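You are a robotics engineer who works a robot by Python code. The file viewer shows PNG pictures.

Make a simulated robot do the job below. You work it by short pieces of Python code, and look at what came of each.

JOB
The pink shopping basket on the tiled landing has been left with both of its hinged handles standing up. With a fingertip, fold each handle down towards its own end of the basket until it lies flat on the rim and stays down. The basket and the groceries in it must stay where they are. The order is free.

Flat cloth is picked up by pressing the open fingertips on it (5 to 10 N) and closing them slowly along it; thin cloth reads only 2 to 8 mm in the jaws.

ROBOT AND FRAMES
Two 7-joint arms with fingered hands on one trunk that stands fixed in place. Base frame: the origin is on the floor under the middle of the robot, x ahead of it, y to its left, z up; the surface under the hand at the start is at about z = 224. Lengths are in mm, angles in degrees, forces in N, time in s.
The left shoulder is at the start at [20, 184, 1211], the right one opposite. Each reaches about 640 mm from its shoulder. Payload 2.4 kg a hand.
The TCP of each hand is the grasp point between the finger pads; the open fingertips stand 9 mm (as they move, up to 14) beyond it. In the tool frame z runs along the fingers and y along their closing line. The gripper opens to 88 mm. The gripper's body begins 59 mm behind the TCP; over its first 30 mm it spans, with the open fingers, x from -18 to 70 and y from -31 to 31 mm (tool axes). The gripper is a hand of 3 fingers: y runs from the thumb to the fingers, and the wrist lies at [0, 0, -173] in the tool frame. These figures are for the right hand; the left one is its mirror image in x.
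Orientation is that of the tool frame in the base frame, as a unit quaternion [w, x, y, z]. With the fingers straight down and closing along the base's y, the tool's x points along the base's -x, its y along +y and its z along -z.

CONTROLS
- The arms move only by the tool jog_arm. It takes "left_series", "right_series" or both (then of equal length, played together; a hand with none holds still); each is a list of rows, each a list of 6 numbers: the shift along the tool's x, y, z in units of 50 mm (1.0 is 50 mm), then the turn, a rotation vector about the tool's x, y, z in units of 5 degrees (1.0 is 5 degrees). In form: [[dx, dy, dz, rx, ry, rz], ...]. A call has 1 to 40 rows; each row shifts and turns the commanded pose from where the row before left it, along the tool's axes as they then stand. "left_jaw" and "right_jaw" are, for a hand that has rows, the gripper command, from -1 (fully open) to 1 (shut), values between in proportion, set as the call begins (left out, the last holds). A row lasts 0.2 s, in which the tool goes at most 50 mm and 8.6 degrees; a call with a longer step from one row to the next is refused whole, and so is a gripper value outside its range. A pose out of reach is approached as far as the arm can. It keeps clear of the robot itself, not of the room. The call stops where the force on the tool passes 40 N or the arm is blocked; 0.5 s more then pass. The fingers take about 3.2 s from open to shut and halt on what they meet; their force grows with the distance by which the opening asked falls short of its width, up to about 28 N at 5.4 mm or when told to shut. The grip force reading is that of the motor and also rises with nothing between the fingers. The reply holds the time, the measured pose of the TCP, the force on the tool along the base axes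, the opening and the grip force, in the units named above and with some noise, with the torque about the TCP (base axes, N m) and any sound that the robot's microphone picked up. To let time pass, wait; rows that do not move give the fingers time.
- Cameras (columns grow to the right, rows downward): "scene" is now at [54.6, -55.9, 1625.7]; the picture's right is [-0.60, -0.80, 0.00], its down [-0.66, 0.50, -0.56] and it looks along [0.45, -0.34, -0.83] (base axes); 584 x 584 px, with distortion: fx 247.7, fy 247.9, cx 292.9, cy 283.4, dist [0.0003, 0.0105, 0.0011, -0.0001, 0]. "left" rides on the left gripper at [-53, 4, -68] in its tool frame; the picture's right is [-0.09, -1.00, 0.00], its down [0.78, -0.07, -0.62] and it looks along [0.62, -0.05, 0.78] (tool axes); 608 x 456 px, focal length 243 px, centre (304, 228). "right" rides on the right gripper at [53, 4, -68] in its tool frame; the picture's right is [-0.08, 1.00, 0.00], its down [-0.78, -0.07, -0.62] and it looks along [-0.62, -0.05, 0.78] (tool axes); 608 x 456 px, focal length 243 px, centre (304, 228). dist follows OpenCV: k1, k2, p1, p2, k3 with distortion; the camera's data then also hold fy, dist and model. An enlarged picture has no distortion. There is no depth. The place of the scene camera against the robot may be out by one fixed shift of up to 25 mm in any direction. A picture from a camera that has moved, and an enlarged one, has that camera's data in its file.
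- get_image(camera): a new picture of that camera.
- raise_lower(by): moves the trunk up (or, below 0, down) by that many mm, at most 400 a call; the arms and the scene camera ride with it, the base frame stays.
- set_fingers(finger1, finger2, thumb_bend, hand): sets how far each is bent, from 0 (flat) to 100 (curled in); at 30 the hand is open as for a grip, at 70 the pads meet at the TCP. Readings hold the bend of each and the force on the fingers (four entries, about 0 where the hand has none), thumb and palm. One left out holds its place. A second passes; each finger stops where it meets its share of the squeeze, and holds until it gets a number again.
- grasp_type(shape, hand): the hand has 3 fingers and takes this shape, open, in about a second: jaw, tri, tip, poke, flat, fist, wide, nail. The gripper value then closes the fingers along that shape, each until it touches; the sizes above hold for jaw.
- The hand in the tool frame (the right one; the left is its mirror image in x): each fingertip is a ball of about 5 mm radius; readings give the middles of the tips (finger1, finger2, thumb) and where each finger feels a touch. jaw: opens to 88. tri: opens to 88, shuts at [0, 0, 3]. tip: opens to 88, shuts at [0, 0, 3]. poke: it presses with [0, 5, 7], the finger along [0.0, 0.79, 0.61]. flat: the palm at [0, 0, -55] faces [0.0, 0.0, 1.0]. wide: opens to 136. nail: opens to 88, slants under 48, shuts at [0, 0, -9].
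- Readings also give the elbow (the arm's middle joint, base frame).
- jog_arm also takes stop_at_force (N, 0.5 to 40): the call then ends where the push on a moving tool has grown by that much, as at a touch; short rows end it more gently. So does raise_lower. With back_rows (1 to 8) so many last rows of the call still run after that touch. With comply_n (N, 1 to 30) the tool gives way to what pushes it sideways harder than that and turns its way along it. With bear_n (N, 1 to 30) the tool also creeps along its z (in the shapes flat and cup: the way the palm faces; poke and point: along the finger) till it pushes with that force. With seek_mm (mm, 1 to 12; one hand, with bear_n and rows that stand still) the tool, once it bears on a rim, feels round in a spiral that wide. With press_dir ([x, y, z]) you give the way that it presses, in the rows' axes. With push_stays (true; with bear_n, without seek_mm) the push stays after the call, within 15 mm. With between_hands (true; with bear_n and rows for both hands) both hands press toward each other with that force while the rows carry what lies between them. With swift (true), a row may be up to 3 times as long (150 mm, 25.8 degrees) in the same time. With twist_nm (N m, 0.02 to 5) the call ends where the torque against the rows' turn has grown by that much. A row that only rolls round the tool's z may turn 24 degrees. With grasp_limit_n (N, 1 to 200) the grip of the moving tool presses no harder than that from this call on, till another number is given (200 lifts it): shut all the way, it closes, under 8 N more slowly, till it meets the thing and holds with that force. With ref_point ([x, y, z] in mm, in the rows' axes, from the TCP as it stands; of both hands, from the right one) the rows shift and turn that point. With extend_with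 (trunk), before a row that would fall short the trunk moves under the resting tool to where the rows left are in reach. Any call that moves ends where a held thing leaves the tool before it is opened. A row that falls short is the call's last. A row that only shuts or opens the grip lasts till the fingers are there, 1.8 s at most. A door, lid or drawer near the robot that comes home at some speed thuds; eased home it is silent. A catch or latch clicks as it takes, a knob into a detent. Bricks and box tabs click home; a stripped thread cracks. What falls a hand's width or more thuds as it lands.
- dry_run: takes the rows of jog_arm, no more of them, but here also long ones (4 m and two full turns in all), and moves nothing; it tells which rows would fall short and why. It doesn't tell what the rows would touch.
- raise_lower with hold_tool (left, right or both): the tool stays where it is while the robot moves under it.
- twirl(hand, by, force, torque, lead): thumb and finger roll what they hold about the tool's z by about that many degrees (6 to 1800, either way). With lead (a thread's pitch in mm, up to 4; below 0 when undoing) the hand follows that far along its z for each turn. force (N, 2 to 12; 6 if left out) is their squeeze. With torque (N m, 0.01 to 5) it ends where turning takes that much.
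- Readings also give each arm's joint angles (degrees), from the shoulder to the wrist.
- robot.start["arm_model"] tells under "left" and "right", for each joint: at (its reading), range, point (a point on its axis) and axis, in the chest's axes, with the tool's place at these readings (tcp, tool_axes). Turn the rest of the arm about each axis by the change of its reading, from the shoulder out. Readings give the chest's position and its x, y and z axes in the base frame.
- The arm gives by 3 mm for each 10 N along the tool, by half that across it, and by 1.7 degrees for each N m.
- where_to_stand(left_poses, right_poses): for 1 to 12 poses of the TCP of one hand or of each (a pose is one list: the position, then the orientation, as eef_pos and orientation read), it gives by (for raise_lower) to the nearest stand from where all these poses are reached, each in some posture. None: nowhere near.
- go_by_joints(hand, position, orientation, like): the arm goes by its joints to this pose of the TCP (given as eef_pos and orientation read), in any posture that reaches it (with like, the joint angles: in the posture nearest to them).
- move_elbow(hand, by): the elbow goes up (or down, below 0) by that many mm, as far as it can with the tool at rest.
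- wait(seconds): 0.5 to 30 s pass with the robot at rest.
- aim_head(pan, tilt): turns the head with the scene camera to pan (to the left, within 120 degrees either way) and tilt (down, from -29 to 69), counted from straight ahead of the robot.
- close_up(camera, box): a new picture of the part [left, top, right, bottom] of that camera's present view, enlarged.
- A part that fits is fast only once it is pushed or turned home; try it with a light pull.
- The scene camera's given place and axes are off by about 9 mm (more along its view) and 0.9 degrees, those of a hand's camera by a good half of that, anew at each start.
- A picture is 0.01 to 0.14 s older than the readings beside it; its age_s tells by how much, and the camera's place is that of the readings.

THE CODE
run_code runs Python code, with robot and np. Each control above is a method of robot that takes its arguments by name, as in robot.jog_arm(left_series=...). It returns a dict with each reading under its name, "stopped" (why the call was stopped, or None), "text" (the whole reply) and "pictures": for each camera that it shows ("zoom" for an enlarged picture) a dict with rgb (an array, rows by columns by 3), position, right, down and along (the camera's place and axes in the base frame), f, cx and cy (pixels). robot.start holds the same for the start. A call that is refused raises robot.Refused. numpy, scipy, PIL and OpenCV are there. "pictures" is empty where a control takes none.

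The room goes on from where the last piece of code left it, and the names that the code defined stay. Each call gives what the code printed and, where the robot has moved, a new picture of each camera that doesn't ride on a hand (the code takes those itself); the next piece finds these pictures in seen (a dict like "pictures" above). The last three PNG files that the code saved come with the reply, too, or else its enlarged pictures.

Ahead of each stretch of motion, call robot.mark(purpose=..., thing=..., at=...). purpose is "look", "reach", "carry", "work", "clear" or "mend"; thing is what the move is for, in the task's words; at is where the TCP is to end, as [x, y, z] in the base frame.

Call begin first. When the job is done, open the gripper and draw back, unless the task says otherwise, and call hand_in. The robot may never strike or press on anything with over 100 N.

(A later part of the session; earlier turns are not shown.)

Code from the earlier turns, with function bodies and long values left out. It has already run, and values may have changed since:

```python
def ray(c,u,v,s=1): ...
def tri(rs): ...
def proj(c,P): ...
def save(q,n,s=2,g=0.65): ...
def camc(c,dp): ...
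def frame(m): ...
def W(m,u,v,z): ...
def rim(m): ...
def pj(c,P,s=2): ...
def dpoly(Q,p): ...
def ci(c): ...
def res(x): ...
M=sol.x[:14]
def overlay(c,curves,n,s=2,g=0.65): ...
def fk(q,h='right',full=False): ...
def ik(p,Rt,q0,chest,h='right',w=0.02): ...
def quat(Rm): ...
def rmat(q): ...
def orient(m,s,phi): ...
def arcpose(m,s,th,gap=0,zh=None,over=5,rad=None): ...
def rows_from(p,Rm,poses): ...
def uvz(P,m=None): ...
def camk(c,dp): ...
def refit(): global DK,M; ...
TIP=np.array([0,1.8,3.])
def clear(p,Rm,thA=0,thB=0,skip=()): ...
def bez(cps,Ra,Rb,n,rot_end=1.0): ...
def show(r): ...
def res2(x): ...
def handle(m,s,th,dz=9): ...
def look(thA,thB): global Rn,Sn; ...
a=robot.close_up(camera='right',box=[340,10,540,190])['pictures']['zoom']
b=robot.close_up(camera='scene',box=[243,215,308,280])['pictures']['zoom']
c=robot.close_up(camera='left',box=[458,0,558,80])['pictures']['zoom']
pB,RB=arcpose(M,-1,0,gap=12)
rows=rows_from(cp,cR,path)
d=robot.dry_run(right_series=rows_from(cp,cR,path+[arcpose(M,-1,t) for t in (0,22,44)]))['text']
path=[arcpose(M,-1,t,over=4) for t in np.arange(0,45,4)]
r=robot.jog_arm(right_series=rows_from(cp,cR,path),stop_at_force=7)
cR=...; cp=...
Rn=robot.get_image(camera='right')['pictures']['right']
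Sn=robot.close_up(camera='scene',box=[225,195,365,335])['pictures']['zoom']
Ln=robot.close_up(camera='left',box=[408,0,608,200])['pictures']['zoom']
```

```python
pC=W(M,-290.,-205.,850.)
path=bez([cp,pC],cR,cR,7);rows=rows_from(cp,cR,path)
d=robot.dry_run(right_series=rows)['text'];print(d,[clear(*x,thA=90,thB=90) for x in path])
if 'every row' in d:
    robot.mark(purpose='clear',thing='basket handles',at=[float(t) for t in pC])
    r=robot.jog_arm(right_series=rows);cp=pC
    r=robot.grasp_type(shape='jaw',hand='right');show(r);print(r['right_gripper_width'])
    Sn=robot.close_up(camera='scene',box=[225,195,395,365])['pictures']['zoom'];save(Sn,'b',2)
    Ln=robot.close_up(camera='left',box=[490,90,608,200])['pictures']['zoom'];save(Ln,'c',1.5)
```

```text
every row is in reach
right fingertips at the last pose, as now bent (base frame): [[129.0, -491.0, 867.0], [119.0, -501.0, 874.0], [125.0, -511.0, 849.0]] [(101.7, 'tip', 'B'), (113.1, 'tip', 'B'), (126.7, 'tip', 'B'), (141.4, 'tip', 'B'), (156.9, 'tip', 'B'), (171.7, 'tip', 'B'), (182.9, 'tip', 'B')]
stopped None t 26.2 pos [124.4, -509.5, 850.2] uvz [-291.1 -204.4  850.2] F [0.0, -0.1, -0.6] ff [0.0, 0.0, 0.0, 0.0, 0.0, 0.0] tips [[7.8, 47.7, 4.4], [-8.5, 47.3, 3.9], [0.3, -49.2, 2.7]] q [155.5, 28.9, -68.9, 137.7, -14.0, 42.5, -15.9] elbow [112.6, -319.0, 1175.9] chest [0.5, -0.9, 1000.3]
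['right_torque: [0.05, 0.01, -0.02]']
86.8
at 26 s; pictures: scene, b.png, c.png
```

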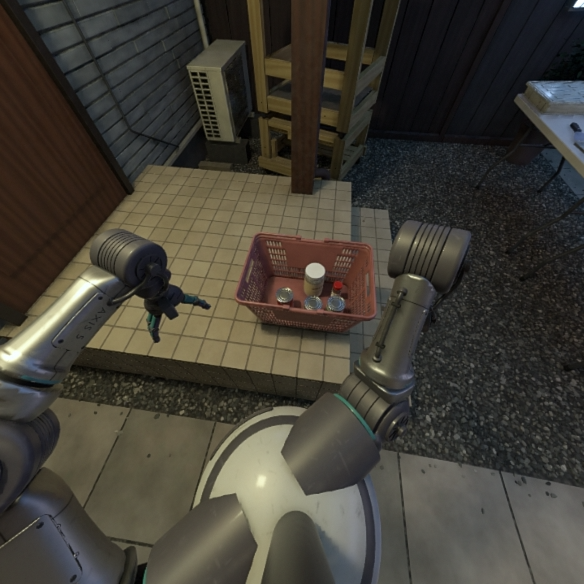

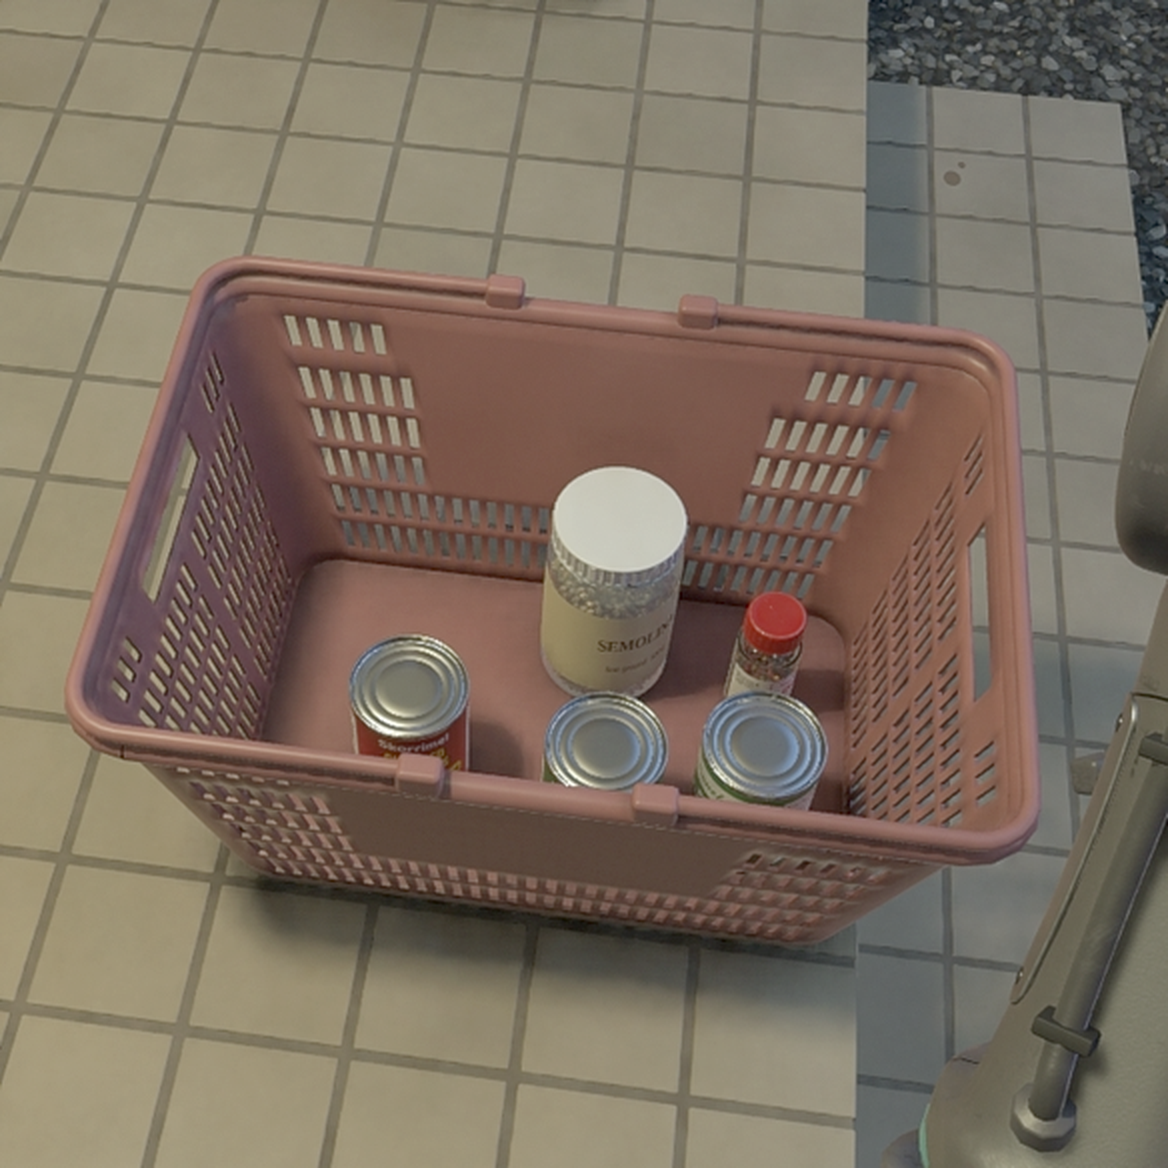

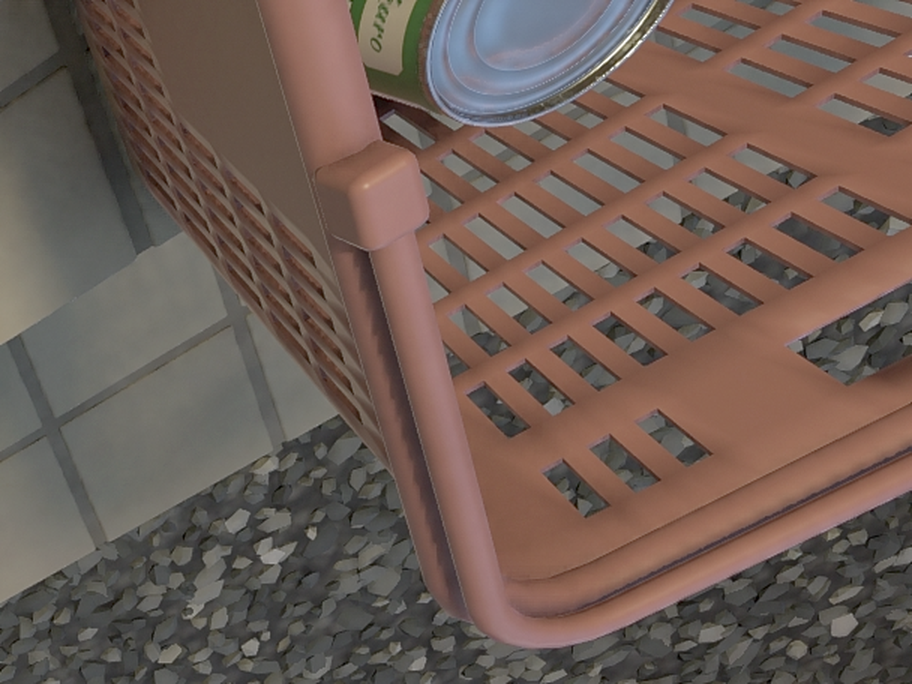

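Request:
hand_in()

```text
Handed in.
```

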